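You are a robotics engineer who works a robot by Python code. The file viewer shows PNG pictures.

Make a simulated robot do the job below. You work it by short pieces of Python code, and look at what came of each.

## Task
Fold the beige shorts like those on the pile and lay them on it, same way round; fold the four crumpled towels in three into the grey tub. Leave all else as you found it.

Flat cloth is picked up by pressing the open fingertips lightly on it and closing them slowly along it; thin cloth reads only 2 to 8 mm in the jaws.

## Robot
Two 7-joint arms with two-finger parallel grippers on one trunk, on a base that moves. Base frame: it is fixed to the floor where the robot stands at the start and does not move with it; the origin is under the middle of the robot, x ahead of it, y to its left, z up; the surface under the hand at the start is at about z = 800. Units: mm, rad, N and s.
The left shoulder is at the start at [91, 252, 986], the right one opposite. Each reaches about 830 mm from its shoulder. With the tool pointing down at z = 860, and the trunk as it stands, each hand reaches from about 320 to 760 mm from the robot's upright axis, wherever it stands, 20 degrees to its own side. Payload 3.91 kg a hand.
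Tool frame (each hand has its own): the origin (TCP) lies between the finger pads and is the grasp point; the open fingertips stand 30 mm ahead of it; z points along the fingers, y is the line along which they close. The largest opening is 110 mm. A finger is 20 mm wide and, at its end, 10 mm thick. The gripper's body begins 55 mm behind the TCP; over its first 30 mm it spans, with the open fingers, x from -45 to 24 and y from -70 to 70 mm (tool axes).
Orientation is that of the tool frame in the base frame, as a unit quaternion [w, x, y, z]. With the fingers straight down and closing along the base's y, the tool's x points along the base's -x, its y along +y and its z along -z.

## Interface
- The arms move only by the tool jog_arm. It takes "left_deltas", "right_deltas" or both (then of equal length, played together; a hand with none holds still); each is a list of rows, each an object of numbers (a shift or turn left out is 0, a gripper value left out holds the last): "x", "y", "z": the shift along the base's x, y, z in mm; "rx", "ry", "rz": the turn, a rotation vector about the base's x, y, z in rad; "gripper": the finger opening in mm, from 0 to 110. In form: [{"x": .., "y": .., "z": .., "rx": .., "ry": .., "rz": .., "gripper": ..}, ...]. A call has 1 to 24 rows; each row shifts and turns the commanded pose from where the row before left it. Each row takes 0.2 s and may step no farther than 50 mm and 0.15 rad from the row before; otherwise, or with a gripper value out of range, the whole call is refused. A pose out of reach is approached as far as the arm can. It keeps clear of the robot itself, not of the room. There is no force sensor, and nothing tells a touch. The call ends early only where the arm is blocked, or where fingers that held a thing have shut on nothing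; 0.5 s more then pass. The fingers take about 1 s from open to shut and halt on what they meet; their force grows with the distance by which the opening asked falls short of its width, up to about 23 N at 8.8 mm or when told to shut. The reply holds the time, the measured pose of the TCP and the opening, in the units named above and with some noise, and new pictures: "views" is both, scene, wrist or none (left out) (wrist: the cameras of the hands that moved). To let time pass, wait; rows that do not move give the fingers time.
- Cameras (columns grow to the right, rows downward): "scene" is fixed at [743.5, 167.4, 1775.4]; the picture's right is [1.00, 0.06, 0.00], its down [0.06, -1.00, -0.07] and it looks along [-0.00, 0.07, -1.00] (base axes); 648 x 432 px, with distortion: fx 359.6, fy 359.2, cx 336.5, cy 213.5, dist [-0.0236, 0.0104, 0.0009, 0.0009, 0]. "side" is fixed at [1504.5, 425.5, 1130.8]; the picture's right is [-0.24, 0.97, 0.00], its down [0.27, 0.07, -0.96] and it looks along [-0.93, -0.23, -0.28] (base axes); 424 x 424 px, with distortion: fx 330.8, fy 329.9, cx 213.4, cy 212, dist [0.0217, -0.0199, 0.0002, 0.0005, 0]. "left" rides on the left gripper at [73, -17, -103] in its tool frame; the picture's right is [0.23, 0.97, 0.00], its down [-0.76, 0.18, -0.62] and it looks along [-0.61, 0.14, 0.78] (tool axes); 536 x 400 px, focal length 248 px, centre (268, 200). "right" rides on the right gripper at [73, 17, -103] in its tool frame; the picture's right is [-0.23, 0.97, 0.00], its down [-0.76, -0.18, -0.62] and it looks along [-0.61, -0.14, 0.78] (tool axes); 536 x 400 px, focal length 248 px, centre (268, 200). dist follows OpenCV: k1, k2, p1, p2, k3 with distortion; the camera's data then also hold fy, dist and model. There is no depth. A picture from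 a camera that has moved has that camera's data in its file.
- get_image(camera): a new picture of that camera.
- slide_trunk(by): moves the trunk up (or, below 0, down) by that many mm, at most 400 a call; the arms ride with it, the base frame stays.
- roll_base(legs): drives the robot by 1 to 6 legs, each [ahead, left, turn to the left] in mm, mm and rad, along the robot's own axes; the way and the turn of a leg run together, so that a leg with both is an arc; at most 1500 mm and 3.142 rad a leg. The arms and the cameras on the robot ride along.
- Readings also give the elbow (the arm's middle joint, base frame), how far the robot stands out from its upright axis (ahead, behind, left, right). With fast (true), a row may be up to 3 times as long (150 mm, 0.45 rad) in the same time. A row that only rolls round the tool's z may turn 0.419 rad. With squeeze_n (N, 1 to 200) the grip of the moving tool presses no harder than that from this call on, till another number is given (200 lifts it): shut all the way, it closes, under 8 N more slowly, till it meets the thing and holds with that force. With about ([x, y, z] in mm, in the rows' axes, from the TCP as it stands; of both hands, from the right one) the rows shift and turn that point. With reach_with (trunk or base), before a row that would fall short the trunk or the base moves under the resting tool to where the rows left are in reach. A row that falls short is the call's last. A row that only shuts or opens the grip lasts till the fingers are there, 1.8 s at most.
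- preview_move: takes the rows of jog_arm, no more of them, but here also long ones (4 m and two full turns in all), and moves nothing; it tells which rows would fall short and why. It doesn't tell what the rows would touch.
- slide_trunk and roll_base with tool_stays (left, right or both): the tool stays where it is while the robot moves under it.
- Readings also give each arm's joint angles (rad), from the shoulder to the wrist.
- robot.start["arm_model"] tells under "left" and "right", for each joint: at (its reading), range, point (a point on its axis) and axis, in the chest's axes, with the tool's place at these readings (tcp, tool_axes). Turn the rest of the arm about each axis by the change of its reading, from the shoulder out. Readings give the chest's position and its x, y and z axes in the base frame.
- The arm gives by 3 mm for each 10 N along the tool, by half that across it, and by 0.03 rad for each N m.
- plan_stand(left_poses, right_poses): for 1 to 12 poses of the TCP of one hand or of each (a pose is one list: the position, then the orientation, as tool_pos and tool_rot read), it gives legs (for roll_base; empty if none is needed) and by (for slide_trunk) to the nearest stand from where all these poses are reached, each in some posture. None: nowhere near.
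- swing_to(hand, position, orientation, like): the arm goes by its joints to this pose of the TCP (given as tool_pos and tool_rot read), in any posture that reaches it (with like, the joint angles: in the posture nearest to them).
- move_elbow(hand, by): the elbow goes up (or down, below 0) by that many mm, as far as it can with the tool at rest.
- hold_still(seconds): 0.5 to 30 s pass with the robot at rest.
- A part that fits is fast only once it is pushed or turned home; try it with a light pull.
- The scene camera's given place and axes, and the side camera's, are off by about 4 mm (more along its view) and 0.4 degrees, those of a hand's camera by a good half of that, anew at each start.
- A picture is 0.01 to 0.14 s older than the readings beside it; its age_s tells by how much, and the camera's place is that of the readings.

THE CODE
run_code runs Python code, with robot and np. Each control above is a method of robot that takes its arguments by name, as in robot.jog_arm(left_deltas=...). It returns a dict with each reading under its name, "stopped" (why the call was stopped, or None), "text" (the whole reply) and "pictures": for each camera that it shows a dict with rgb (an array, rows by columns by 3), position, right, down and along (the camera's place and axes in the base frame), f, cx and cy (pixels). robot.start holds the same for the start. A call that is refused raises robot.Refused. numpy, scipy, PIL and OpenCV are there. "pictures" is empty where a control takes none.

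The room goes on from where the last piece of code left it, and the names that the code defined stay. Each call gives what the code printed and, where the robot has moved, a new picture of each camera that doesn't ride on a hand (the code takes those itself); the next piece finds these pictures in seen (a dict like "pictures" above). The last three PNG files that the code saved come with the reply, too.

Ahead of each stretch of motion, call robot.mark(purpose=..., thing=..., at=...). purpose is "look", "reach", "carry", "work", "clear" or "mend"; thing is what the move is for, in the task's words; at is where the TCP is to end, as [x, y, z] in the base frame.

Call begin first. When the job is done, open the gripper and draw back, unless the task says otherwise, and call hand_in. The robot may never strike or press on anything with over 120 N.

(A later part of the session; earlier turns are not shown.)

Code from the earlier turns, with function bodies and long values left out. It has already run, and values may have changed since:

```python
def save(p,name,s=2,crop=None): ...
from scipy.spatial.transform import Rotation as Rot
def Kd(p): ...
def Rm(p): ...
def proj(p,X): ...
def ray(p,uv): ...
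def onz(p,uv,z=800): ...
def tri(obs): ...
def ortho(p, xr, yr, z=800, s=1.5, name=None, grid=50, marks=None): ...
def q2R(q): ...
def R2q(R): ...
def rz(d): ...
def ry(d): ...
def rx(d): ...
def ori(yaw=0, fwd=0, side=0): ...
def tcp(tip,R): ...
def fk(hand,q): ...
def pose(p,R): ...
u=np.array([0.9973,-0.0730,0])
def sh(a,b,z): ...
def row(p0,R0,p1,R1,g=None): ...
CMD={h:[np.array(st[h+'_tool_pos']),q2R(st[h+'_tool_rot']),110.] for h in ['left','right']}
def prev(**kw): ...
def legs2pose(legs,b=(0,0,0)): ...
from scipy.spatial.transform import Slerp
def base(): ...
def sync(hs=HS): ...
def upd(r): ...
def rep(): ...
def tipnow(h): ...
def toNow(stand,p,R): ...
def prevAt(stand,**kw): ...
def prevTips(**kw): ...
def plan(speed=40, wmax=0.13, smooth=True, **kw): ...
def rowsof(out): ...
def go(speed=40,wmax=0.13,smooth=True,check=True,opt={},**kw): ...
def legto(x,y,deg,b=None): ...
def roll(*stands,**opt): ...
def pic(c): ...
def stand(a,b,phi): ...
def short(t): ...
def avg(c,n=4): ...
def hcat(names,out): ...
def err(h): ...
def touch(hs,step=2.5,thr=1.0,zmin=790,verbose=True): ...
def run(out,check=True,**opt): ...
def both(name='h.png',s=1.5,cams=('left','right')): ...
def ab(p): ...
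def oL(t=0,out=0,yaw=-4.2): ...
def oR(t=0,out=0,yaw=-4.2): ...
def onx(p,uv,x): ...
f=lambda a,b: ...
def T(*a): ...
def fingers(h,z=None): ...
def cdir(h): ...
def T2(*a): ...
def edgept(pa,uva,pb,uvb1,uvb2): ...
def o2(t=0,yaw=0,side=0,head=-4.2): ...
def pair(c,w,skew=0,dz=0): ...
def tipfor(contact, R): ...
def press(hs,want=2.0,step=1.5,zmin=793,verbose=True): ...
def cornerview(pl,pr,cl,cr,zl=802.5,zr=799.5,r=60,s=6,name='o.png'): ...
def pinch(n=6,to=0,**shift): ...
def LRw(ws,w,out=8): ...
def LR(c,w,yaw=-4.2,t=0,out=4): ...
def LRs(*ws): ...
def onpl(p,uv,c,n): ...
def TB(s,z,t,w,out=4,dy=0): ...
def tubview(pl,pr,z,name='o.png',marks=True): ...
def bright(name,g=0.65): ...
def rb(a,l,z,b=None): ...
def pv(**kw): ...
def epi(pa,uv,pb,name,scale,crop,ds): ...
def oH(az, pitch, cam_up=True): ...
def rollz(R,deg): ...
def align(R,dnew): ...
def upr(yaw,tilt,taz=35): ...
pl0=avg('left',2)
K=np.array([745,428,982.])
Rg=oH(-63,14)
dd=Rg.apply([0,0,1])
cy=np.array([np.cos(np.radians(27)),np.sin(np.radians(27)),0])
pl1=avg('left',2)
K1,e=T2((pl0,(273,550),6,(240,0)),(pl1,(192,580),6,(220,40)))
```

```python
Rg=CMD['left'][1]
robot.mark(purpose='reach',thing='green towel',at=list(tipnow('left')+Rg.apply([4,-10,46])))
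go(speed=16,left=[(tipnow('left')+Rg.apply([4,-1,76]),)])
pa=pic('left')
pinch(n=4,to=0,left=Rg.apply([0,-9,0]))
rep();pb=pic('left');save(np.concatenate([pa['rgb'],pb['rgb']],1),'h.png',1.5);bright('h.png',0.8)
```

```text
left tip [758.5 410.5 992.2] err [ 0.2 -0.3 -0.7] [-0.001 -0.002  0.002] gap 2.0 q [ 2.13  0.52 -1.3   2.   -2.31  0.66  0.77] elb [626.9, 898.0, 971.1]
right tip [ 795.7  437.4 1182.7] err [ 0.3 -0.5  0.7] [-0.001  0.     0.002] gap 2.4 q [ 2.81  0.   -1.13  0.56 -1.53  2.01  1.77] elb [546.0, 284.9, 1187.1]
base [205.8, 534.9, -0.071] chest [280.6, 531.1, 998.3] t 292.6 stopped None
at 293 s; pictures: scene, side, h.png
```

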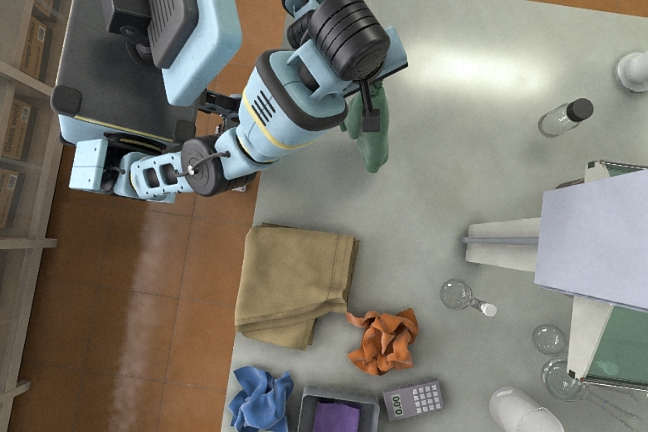

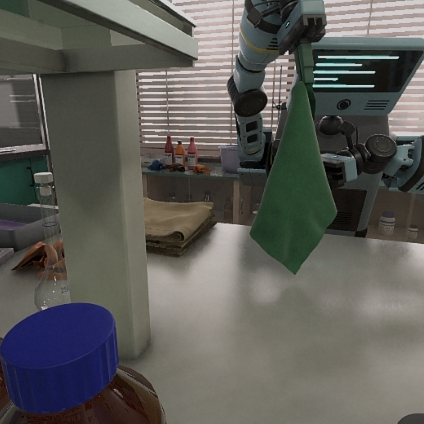

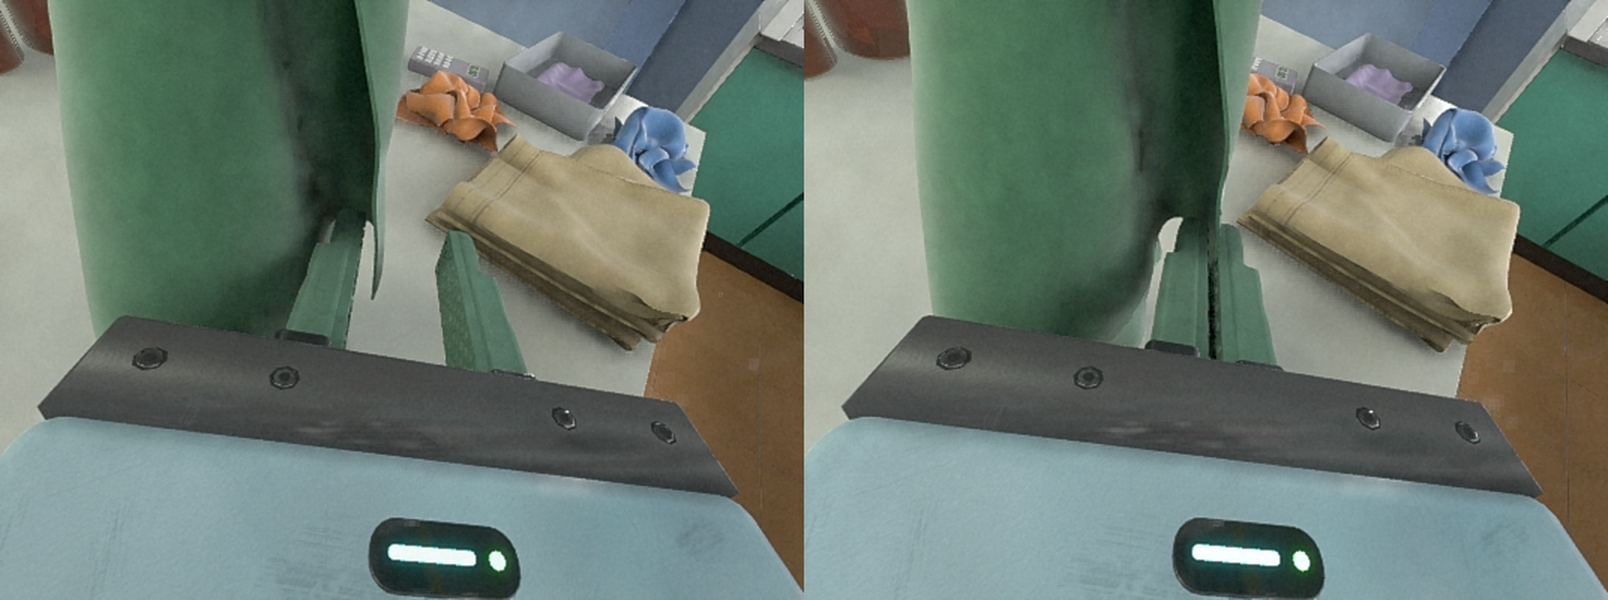

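```python
def oRo(t=0,out=0,yaw=-4.2): return rollz(oR(t,out,yaw),180)
R0=tipnow('right');Rf=np.array([835,398,1165.])
rr=[R0*0.7+Rf*0.3,R0*0.35+Rf*0.65,Rf];rel=[(-35,72,-170),(-14,158,-105),(14,196,0)]
RRs=Slerp([0,1],Rot.concatenate([CMD['right'][1],oRo(20,40)]))([0.3,0.65,1])
RLs=[oH(-70,24),oH(-72,45),oL(25,18)]
kw=dict(speed=30,right=[(rr[i],RRs[i]) for i in range(3)],left=[(rr[i]+rel[i],RLs[i]) for i in range(3)])
print(pv(**kw))
robot.mark(purpose='work',thing='green towel',at=[835,497,1190])
go(**kw)
rep()
pd=avg('side',2);save(pd,'side.png',5,(230,50,424,290));bright('side.png',0.7);ps_=both('h.png',1.5)
```

```text
(12, 'every row is in reach')
left tip [ 849.   593.5 1164.5] err [ 0.  -0.6 -0.5] [0.002 0.002 0.004] gap 2.0 q [ 2.79  0.32 -1.38  0.98 -1.34  1.66 -0.86] elb [586.9, 839.0, 1171.8]
right tip [ 834.5  398.3 1165.8] err [-0.4  0.2  0.7] [ 0.006 -0.002  0.005] gap 2.4 q [ 2.53  0.35 -0.91  0.98 -1.39  1.67  2.26] elb [570.0, 164.9, 1106.1]
base [205.8, 534.9, -0.071] chest [280.5, 531.1, 998.8] t 295.7 stopped None
at 296 s; pictures: scene, side, side.png, h.png
```

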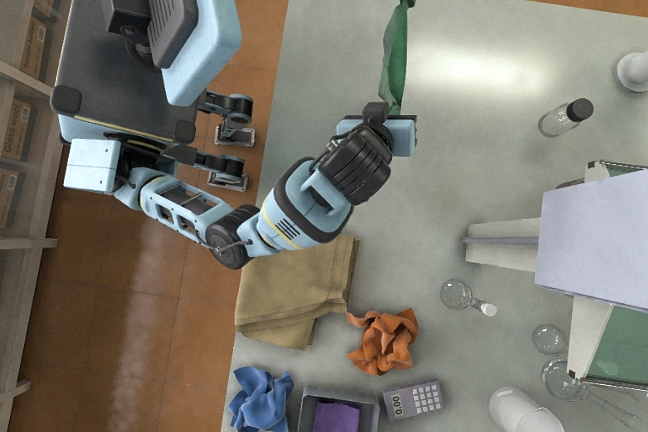

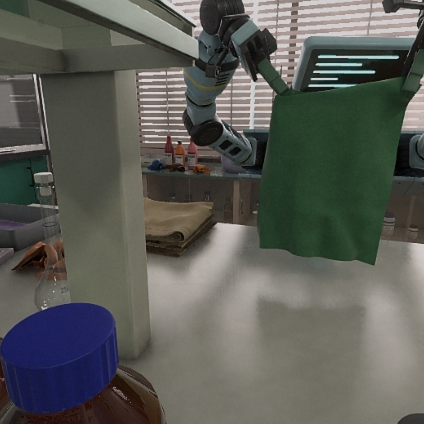

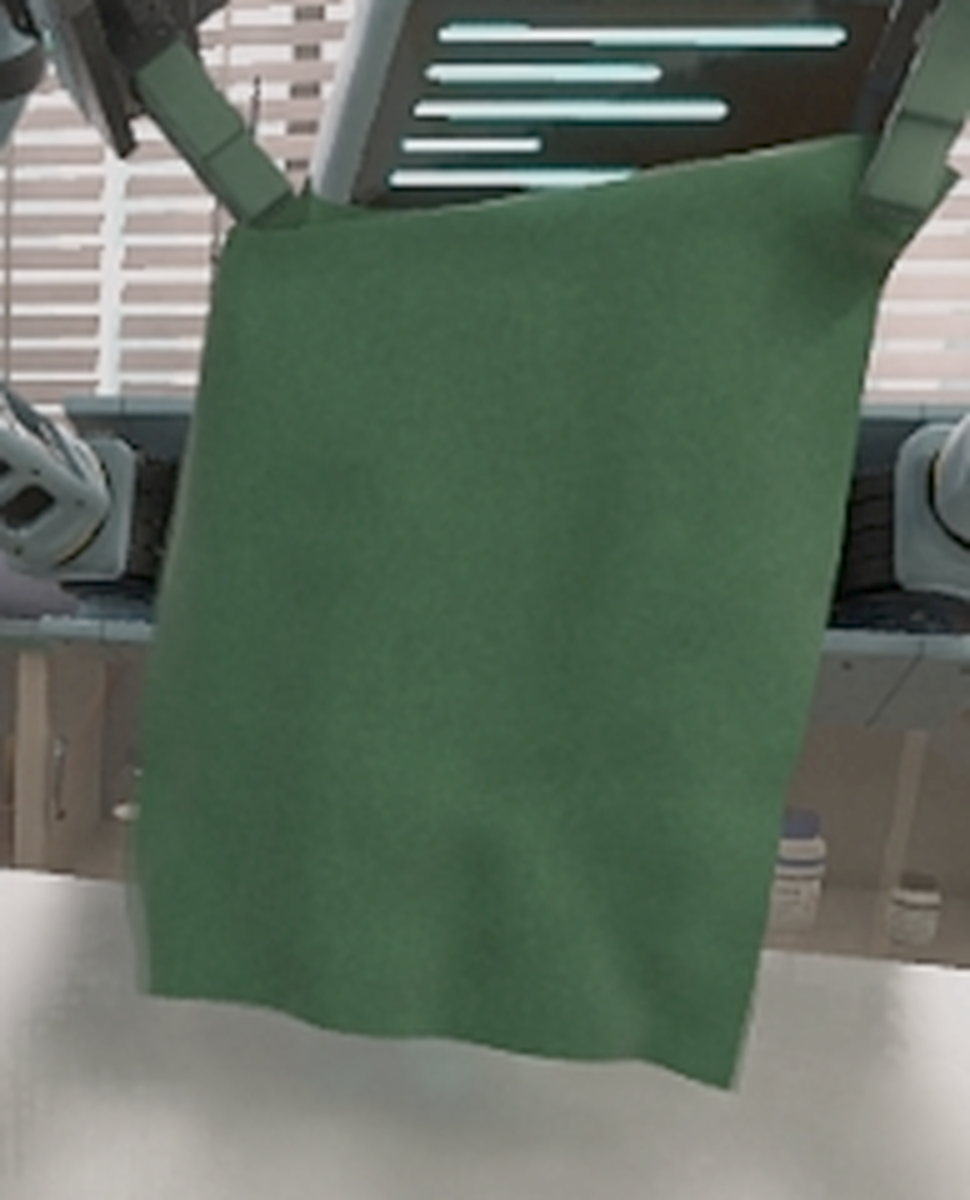

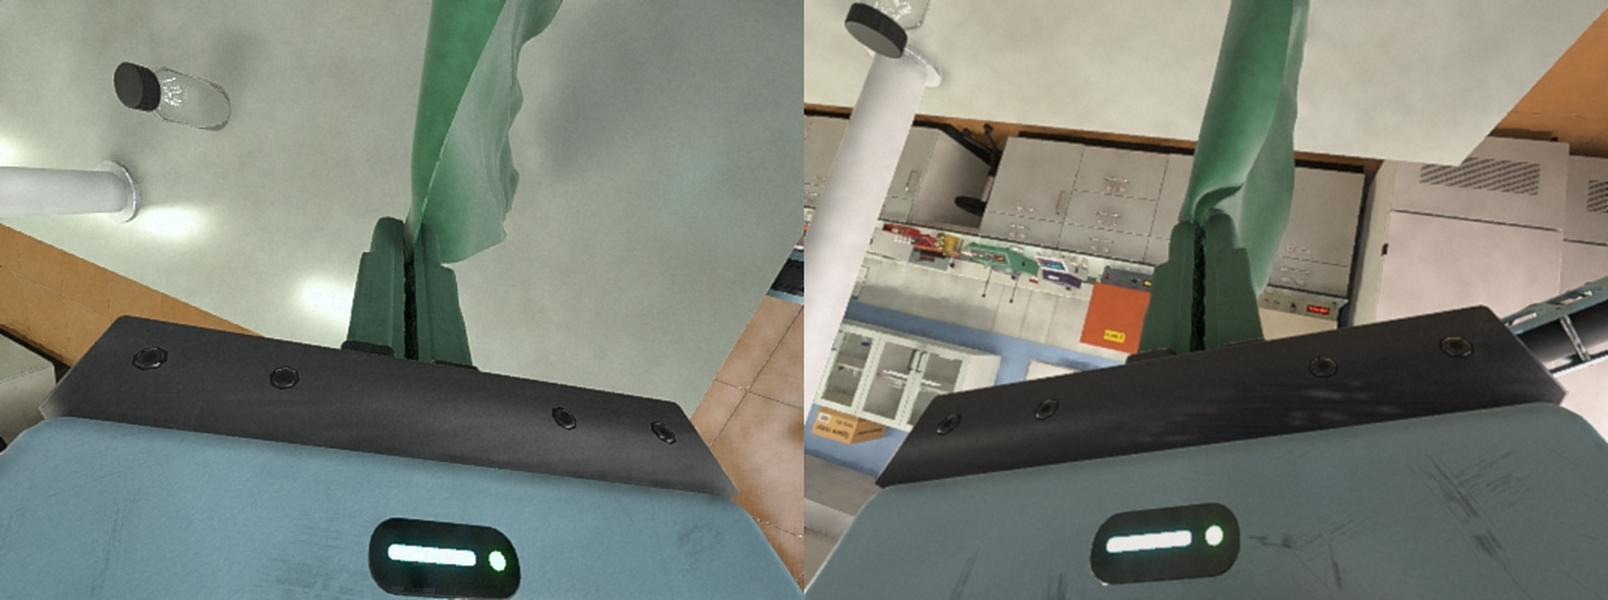

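```python
cc=(tipnow('left')+tipnow('right'))/2
for nm,uv in [('Rtip',(268,212)),('Ltip',(890,212)),('CR',(148,995)),('CM',(440,1040)),('CL',(735,1090)),('sideR',(150,620)),('sideL',(828,620))]:
    print(nm,np.round(onpl(pd,np.array(uv)/5+[230,50],cc,u),1))
def lay(ws,w,oLs,oRs,skew=0):
    L=[];R_=[]
    for i,(cx,cz,t_) in enumerate(ws):
        a_,b_=pair((cx,497+(858-cx)*0.073,cz),w)
        L.append((a_,oLs(t_,i)));R_.append((b_,oRs(t_,i)))
    return dict(left=L,right=R_)
ws=[(915,1148,40),(905,1126,39),(862,1098,35),(750,988,22),(640,878,6),(600,835,0)]
kw=lay(ws,198,lambda t,i:oL(t,18),lambda t,i:oRo(t,[40,40,40,38,34,30][i]))
print(pv(speed=[30,18,22,26,26,18],**kw))
```

```text
Rtip [ 834.6  394.7 1174.3]
Ltip [ 849.6  600.3 1169.5]
CR [832.2 362.3 854.5]
CM [841.1 483.2 850.2]
CL [849.1 593.6 844.5]
sideR [ 831.8  356.8 1018.5]
sideL [ 849.7  600.8 1031. ]
(22, 'every row is in reach')
at 298 s; pictures: scene, side
```

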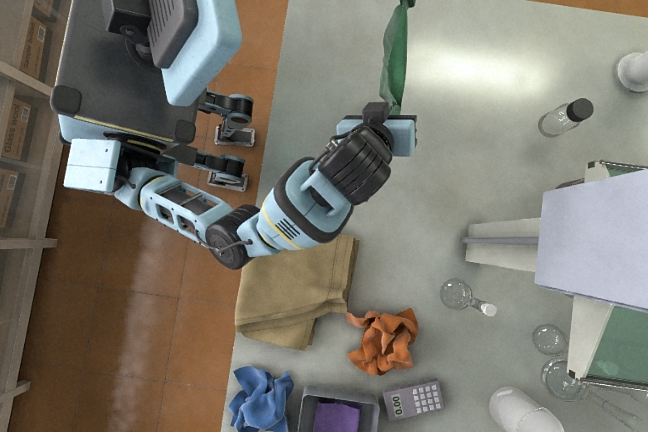

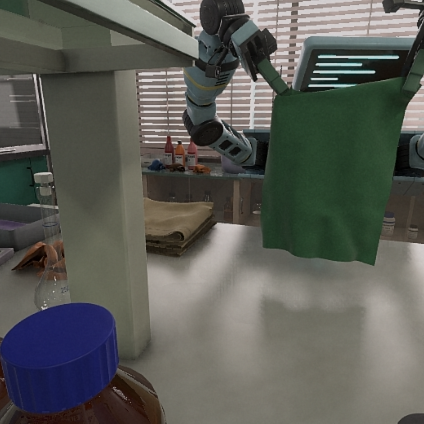

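```python
def lay(ws,w,oLs,oRs,dy=0):
    L=[];R_=[]
    for i,(cx,cz,t_) in enumerate(ws):
        a_,b_=pair((cx,497+dy+(858-cx)*0.073,cz),w)
        L.append((a_,oLs(t_,i)));R_.append((b_,oRs(t_,i)))
    return dict(left=L,right=R_)
ws=[(945,1146,48),(938,1124,46),(888,1095,38),(776,984,24),(670,880,8),(612,832,0)]
kw=lay(ws,198,lambda t,i:oL(t,18),lambda t,i:oRo(t,[40,40,40,38,34,30][i]),dy=15)
sp=[30,18,24,28,28,18]
n_,t_=pv(speed=sp,**kw);print(n_,t_)
if 'every row' in t_:
    robot.mark(purpose='work',thing='green towel',at=[612,530,860])
    go(speed=sp,**kw);rep()
    ps=avg('scene',2);ortho(ps,(520,1000),(280,730),802,2,'o.png',50)
    pd=pic('side');save(pd,'side.png',5,(250,180,424,330));bright('side.png',0.7);ps_=both('h.png',1.5)
```

```text
22 every row is in reach
left tip [619.4 628.4 831.9] err [ 0.1 -0.2 -0.1] [-0.003 -0.002 -0.001] gap 2.0 q [ 2.41  0.87 -1.61  2.27 -1.34  1.27 -0.18] elb [563.0, 999.0, 1034.0]
right tip [604.6 431.3 832.3] err [-0.2  0.   0.3] [ 0.002 -0.003  0.004] gap 2.4 q [ 1.92  0.8  -1.12  2.28 -1.5   1.36  3.  ] elb [505.9, 41.9, 928.1]
base [205.8, 534.9, -0.071] chest [280.4, 531.1, 998.8] t 303.2 stopped None
at 303 s; pictures: scene, side, o.png, side.png, h.png
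```

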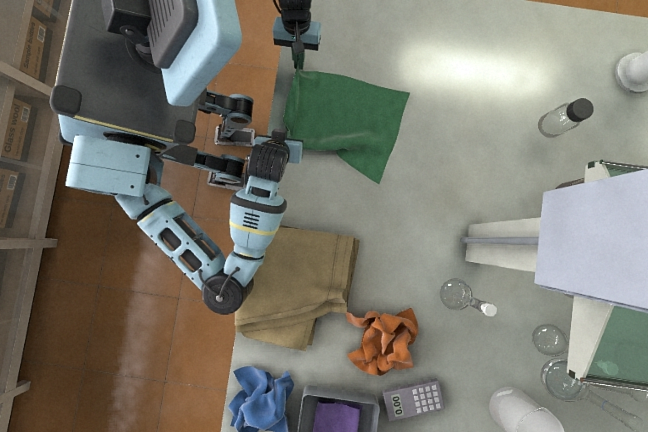

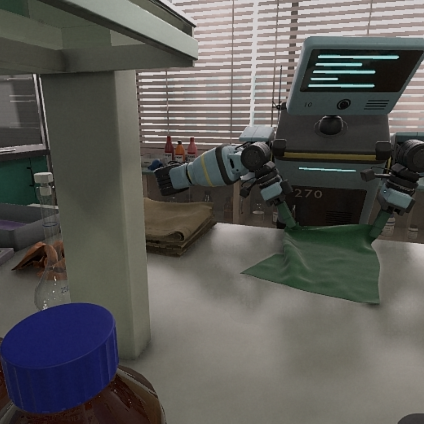

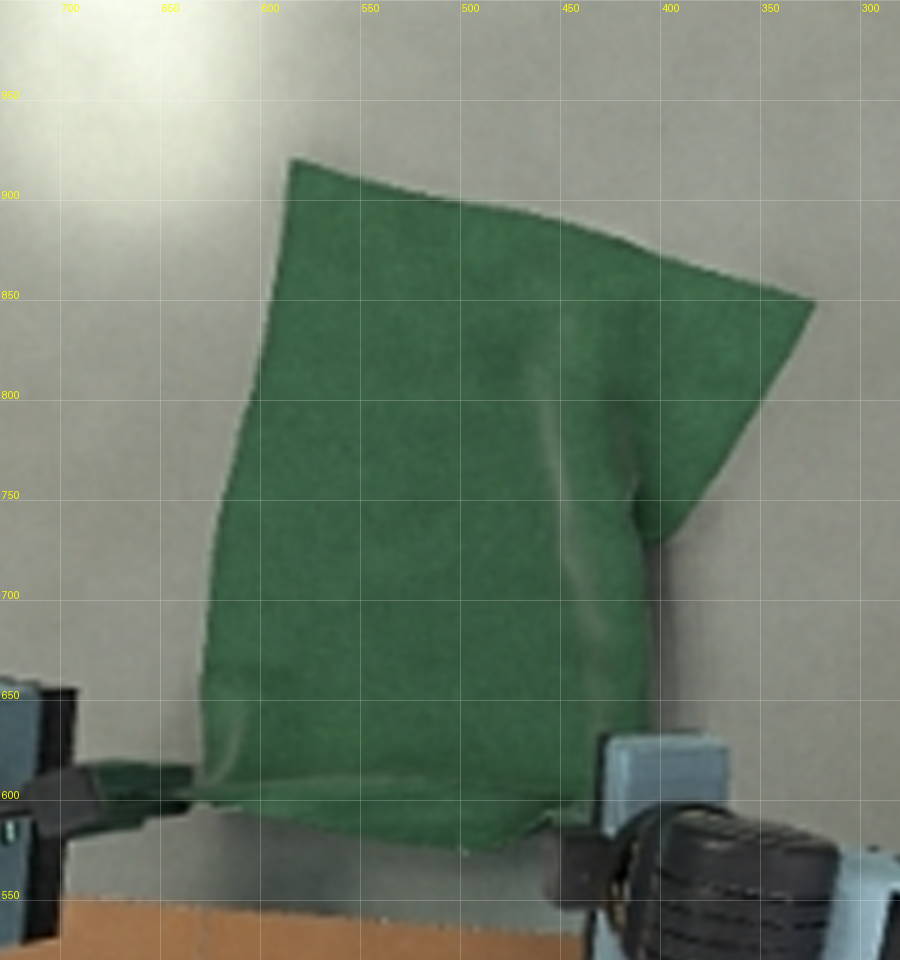

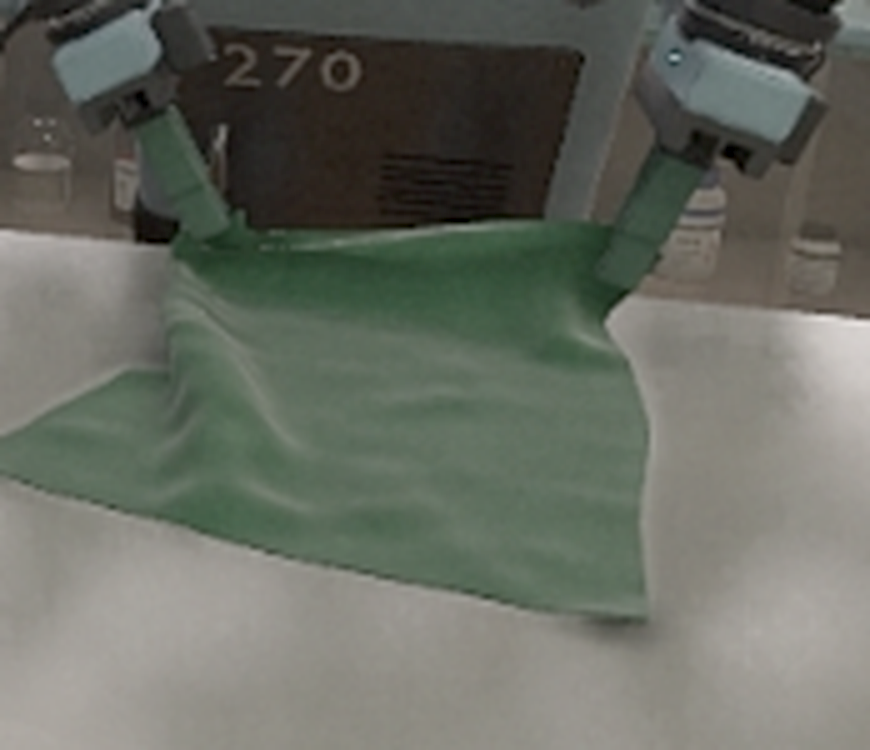

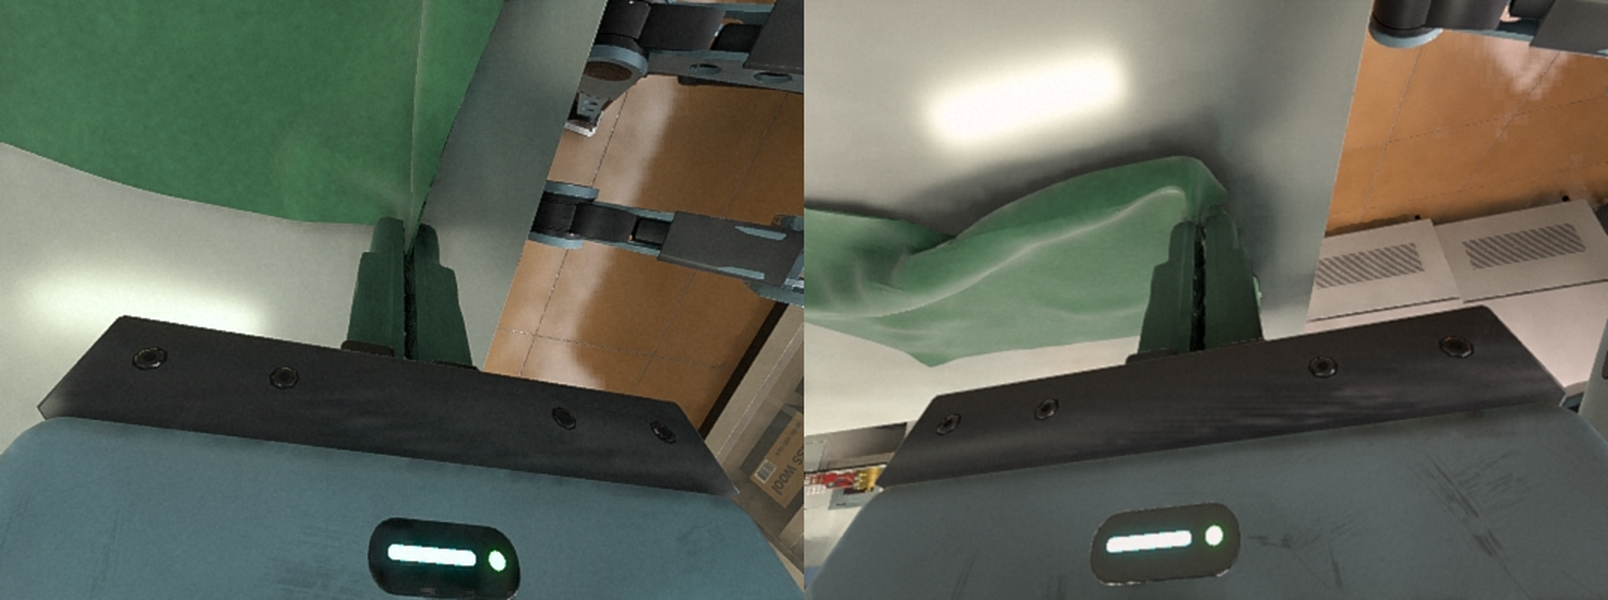

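```python
robot.mark(purpose='work',thing='green towel',at=[612,585,845])
L0,R0=tipnow('left'),tipnow('right')
kw=dict(speed=13,left=[(L0+[-2,18,-8],),(L0+[-4,58,-10],)],right=[(R0+[0,18,-15],oRo(0,30,2)),(R0+[3,58,-20],oRo(0,30,6))])
n_,t_=pv(**kw);print(n_,t_)
if 'every row' in t_:
    go(**kw);rep()
    ps=avg('scene',2);ortho(ps,(520,1000),(280,730),802,2,'o.png',50)
    pd=pic('side');save(pd,'side.png',5,(230,180,424,330));bright('side.png',0.7);ps_=both('h.png',1.5)
```

```text
5 every row is in reach
left tip [615.3 686.3 821.5] err [-0.  -0.4 -0.5] [ 0.001 -0.003 -0.001] gap 2.0 q [ 2.37  1.07 -1.6   2.33 -1.34  1.3  -0.33] elb [516.9, 1045.0, 1017.0]
right tip [607.3 489.6 813.5] err [-0.6  0.1  1.3] [ 0.01  -0.003 -0.003] gap 2.4 q [ 1.9   0.6  -1.18  2.16 -1.54  1.37  2.9 ] elb [546.1, 92.9, 911.2]
base [205.8, 534.9, -0.071] chest [280.4, 531.0, 998.8] t 304.8 stopped None
at 305 s; pictures: scene, side, o.png, side.png, h.png
```

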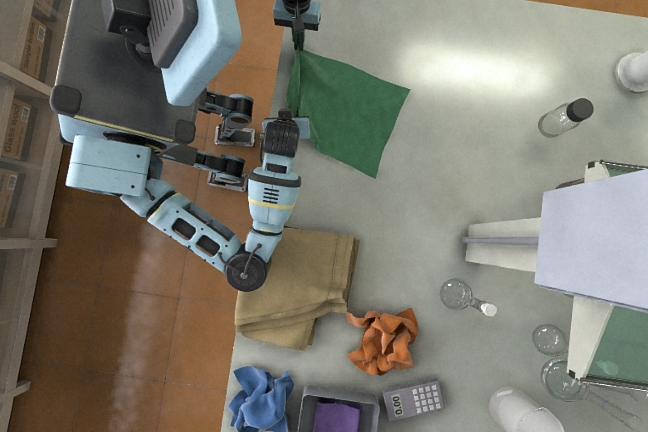

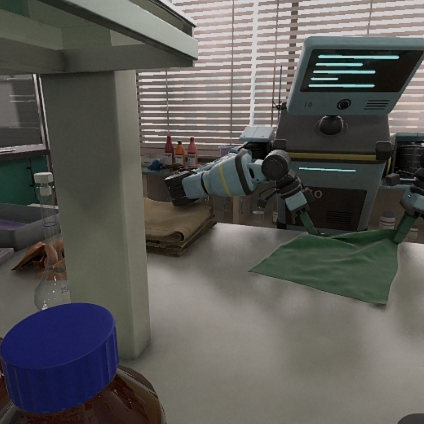

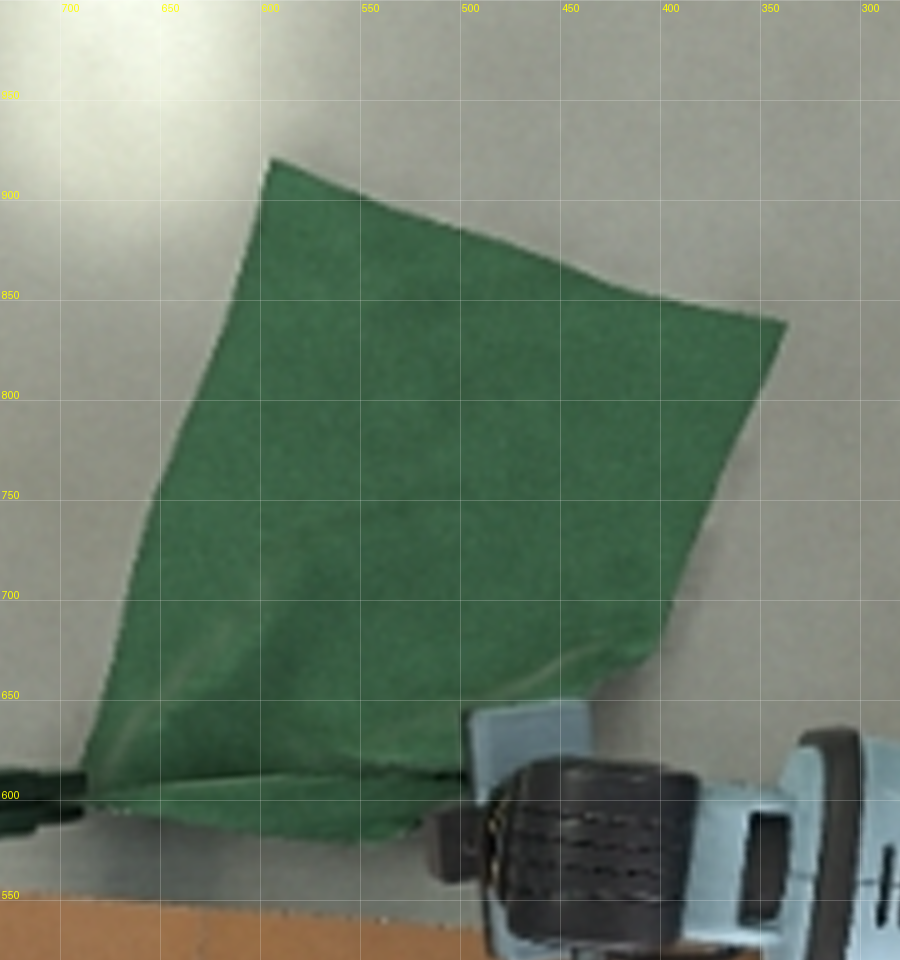

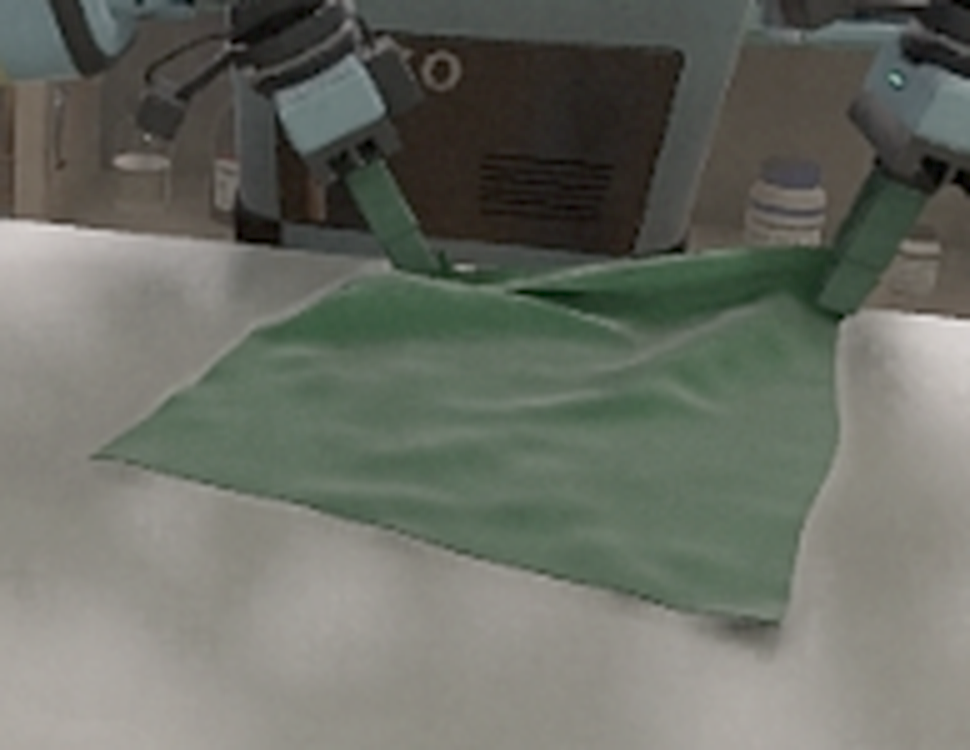

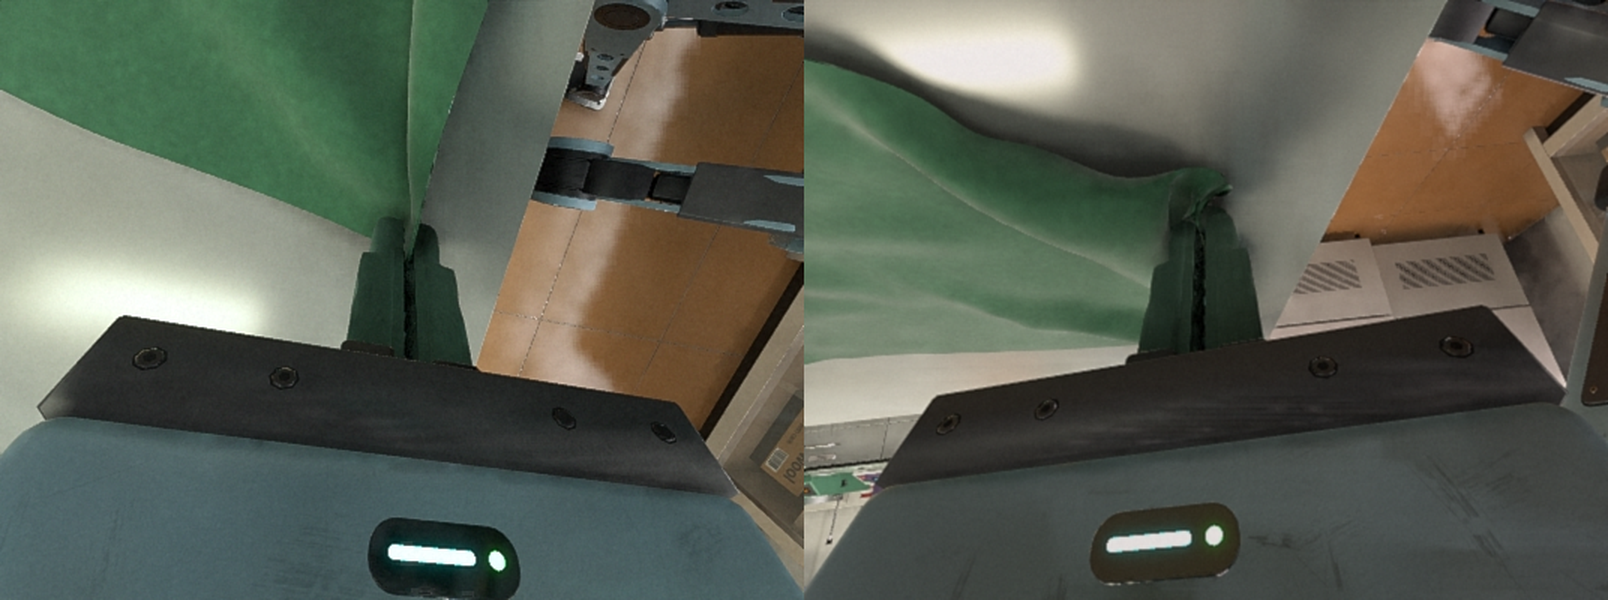

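```python
def axes(deg):
    a=np.radians(deg);return np.array([np.cos(a),np.sin(a),0]),np.array([-np.sin(a),np.cos(a),0])
yw=-18;u1,v1=axes(yw);G=38
tL=np.array([821,628,0.])-13*v1;tR=np.array([741,380,0.])+13*v1
L0,R0=tipnow('left'),tipnow('right')
robot.mark(purpose='clear',thing='green towel',at=list((L0+R0)/2+[10,0,75]))
kw=dict(speed=[3,16,40,22],left=[(L0+[0,0,1],None,18),(L0+[4,10,45],oL(0,16),30),(tL+[-20,6,875],oL(0,4,yw+2),G),(tL+[0,0,835],oL(0,0,yw),G)],
 right=[(R0+[0,0,2],None,18),(R0+[6,-16,48],oRo(0,26,4),30),(tR+[-14,6,875],oRo(0,5,yw+4),G),(tR+[0,0,835],oRo(0,0,yw),G)])
n_,t_=pv(**kw);print(n_,t_)
if 'every row' in t_:
    go(speed=kw['speed'][:2],left=kw['left'][:2],right=kw['right'][:2])
    robot.mark(purpose='reach',thing='green towel',at=list((tL+tR)/2+[0,0,832]))
    go(speed=kw['speed'][2:],left=kw['left'][2:],right=kw['right'][2:]);rep()
    ps=avg('scene',2);ortho(ps,(500,980),(280,730),802,2,'o3.png',50)
    ps_=both('h.png',1.5);pl,pr=ps_['left'],ps_['right']
    cornerview(pl,pr,tL+u1*40,tR+u1*40,802.5,800.5,r=110,s=3.5)
```

```text
11 every row is in reach
left tip [816.9 615.6 834.8] err [-0.1 -0.  -0.2] [-0.001  0.002  0.   ] gap 38.4 q [ 2.4   0.41 -1.67  1.37 -1.39  1.59 -0.86] elb [633.0, 863.0, 1045.1]
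right tip [744.6 392.2 835.2] err [-0.5 -0.3  0.2] [ 0.002 -0.003  0.   ] gap 37.6 q [ 2.24  0.46 -1.41  1.63 -1.53  1.74  2.98] elb [580.0, 135.0, 1001.7]
base [205.8, 534.9, -0.071] chest [280.4, 531.2, 998.6] t 308.0 stopped None
at 308 s; pictures: scene, side, o3.png, h.png, o.png
```

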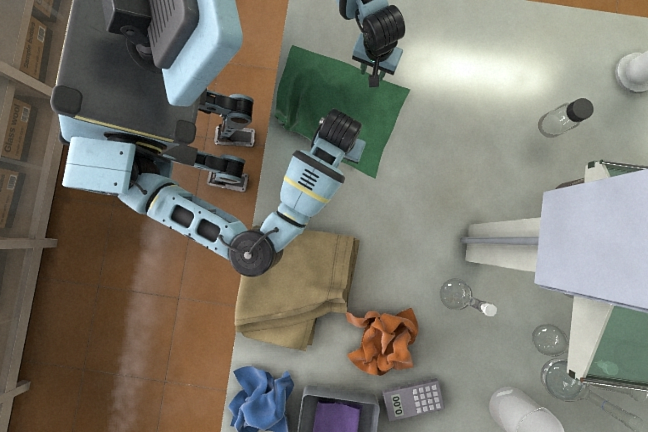

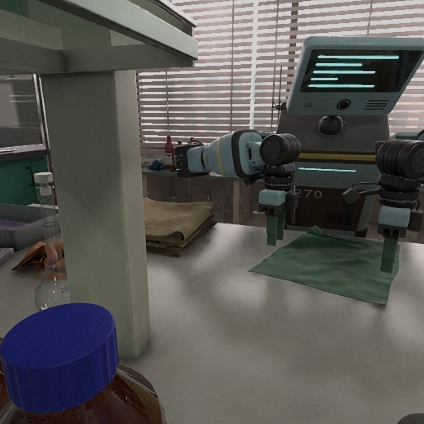

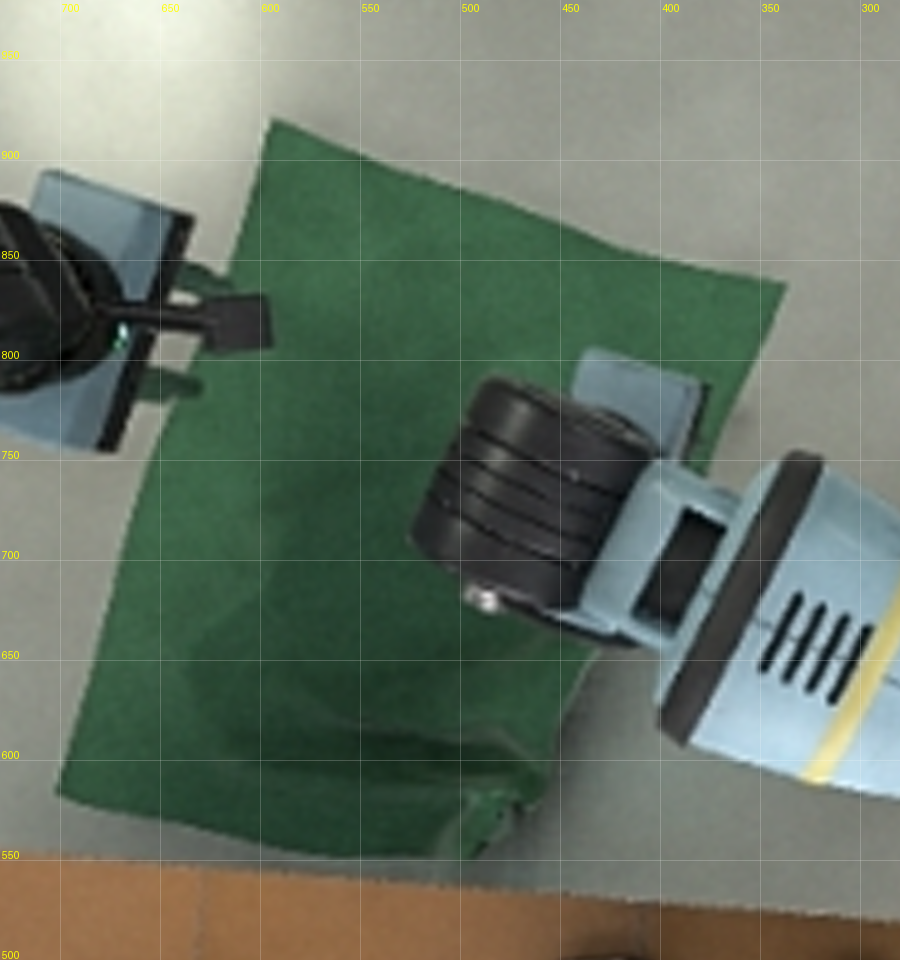

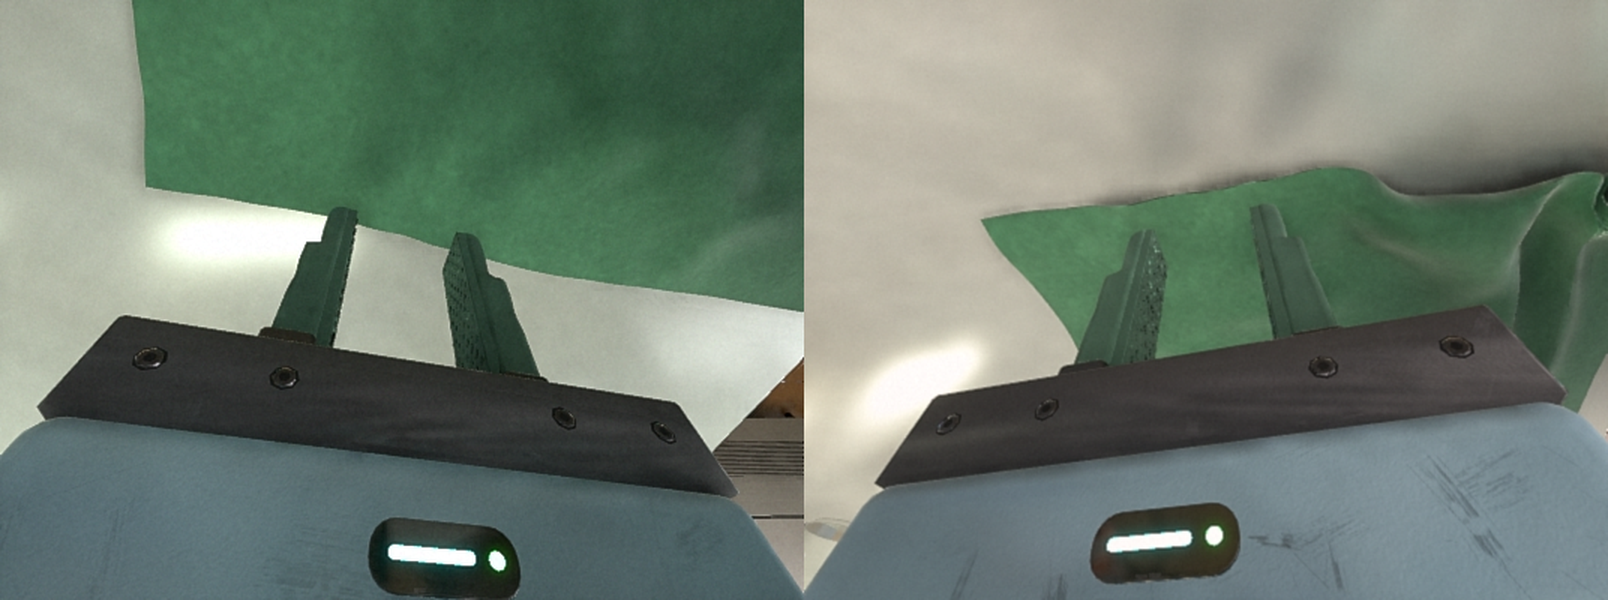

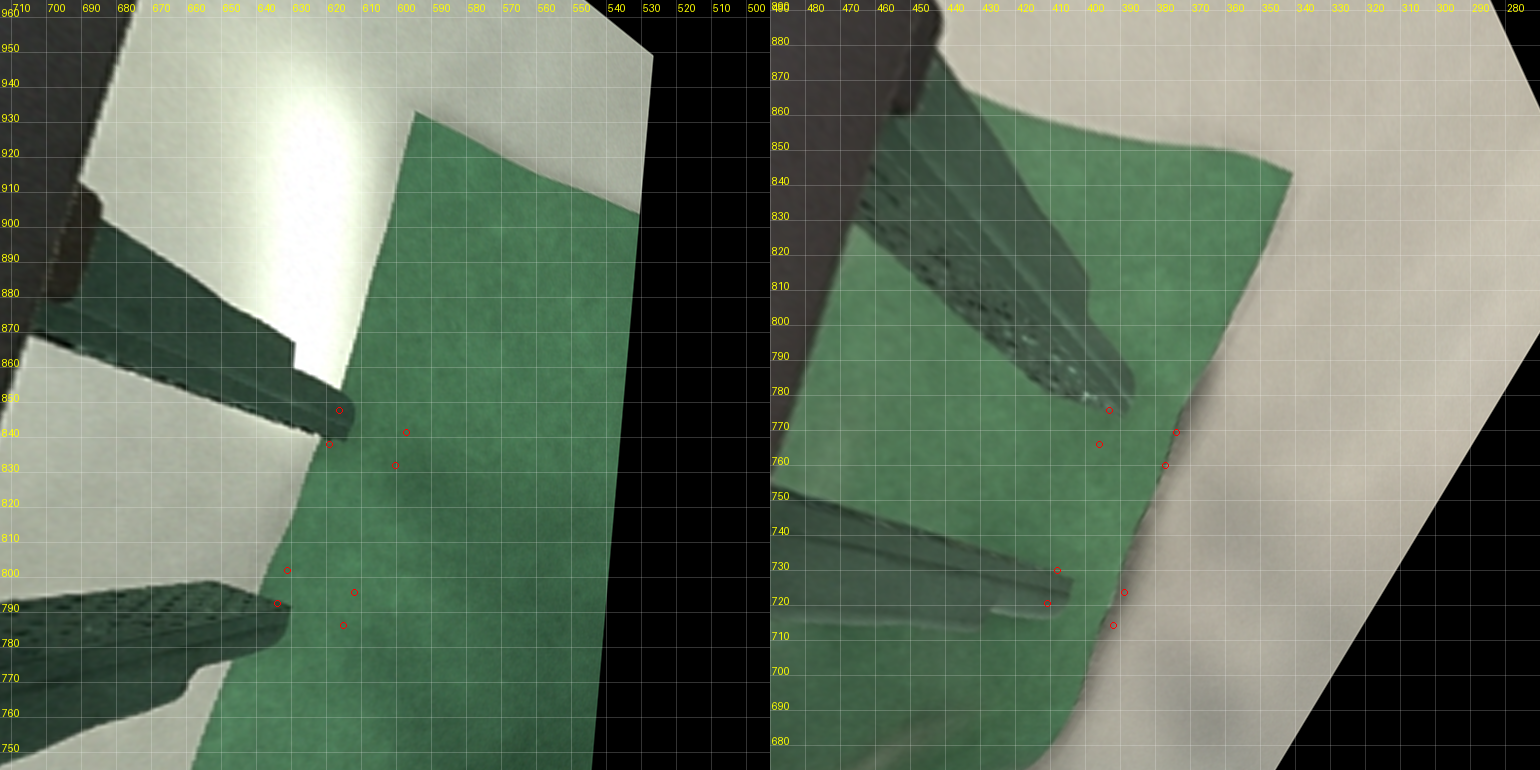

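```python
tR2=tR-4*u1+1.5*v1
go(speed=10,left=[(tL+[0,0,800.8],)],right=[(tR2+[0,0,799],)])
press(['left','right'])
pinch(n=7,to=0,left=[0,0,0],right=[0,0,0])
rep();ps_=both('h.png',1.5)
```

```text
{'left': (800.8, 2.3), 'right': (797.0, 2.3)}
left tip [816.9 614.7 803.2] err [-0.3 -0.8  2.4] [-0.004 -0.005 -0.004] gap 2.4 q [ 2.37  0.41 -1.71  1.39 -1.42  1.52 -0.85] elb [635.0, 864.8, 1033.2]
right tip [741.3 395.4 799.3] err [-0.6  0.2  2.3] [ 0.006 -0.005  0.   ] gap 2.4 q [ 2.18  0.47 -1.44  1.66 -1.58  1.68  3.  ] elb [579.0, 132.9, 983.0]
base [205.8, 534.9, -0.071] chest [279.9, 531.2, 999.1] t 312.8 stopped None
at 313 s; pictures: scene, side, h.png
```

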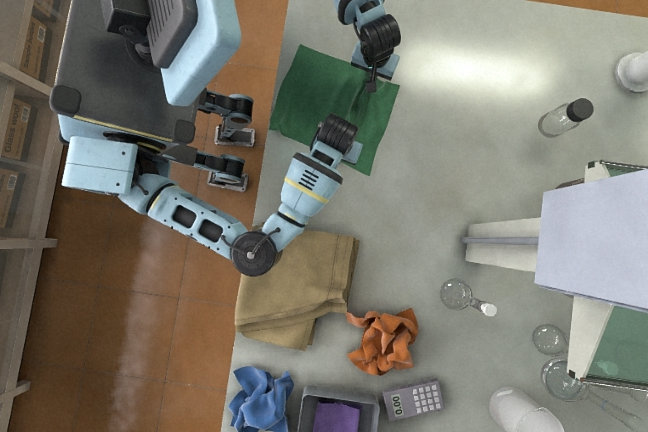

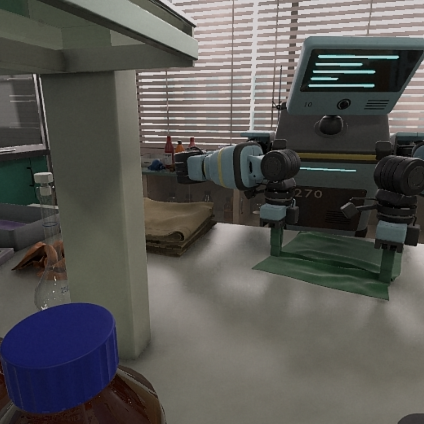

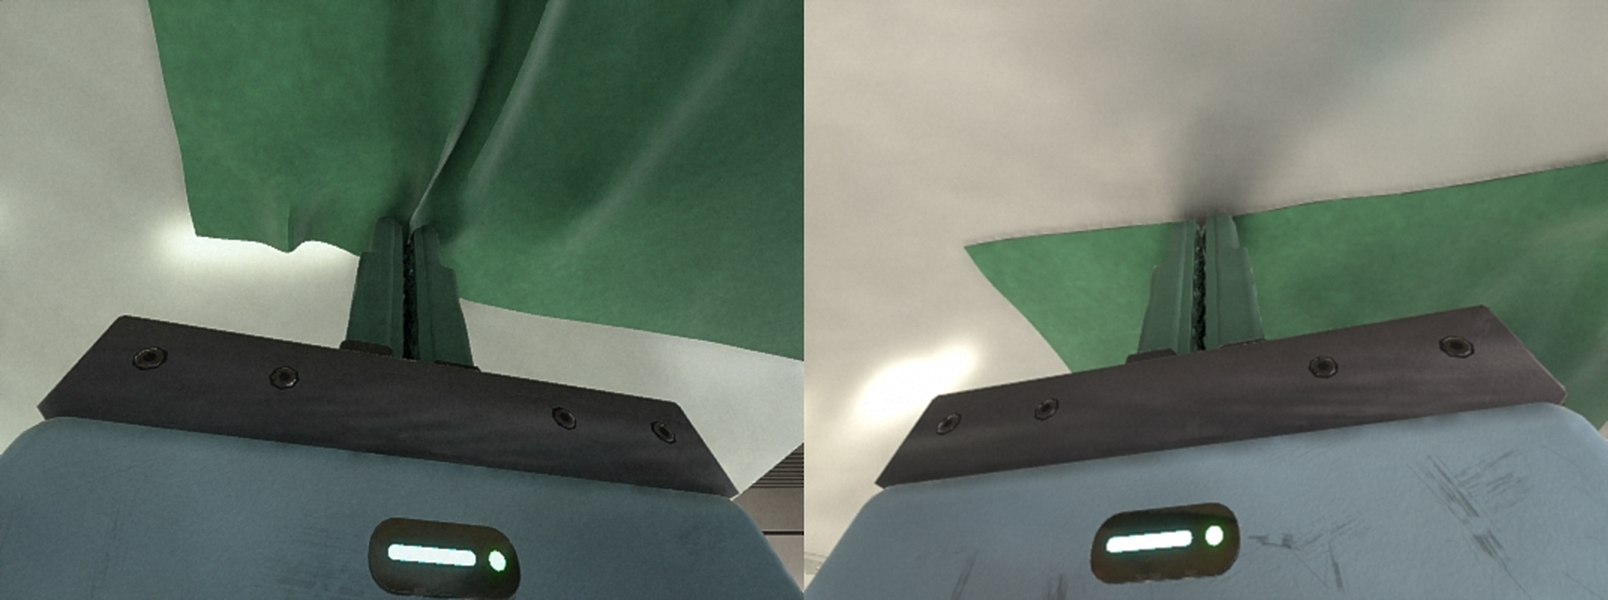

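```python
robot.mark(purpose='carry',thing='green towel',at=[780,505,850])
try:
    go(speed=8,left=[(tipnow('left')+[0,0,16],)],right=[(tipnow('right')+[0,0,19],)])
except RuntimeError as e: print(e)
rep();ps_=both('h.png',1.5)
pd=pic('side');save(pd,'side.png',5,(230,180,424,330));bright('side.png',0.7)
```

```text
left tip [817.8 614.7 816.9] err [ 0.6 -0.8  0.1] [-0.003 -0.007 -0.004] gap 2.4 q [ 2.38  0.41 -1.7   1.38 -1.4   1.54 -0.86] elb [634.0, 864.0, 1039.1]
right tip [741.3 395.2 816.6] err [-0.5 -0.   0.6] [ 0.005 -0.004  0.   ] gap 2.4 q [ 2.21  0.46 -1.42  1.65 -1.56  1.71  3.  ] elb [580.0, 135.0, 991.0]
base [205.8, 534.9, -0.071] chest [280.3, 531.1, 999.0] t 313.8 stopped None
at 314 s; pictures: scene, side, h.png, side.png
```

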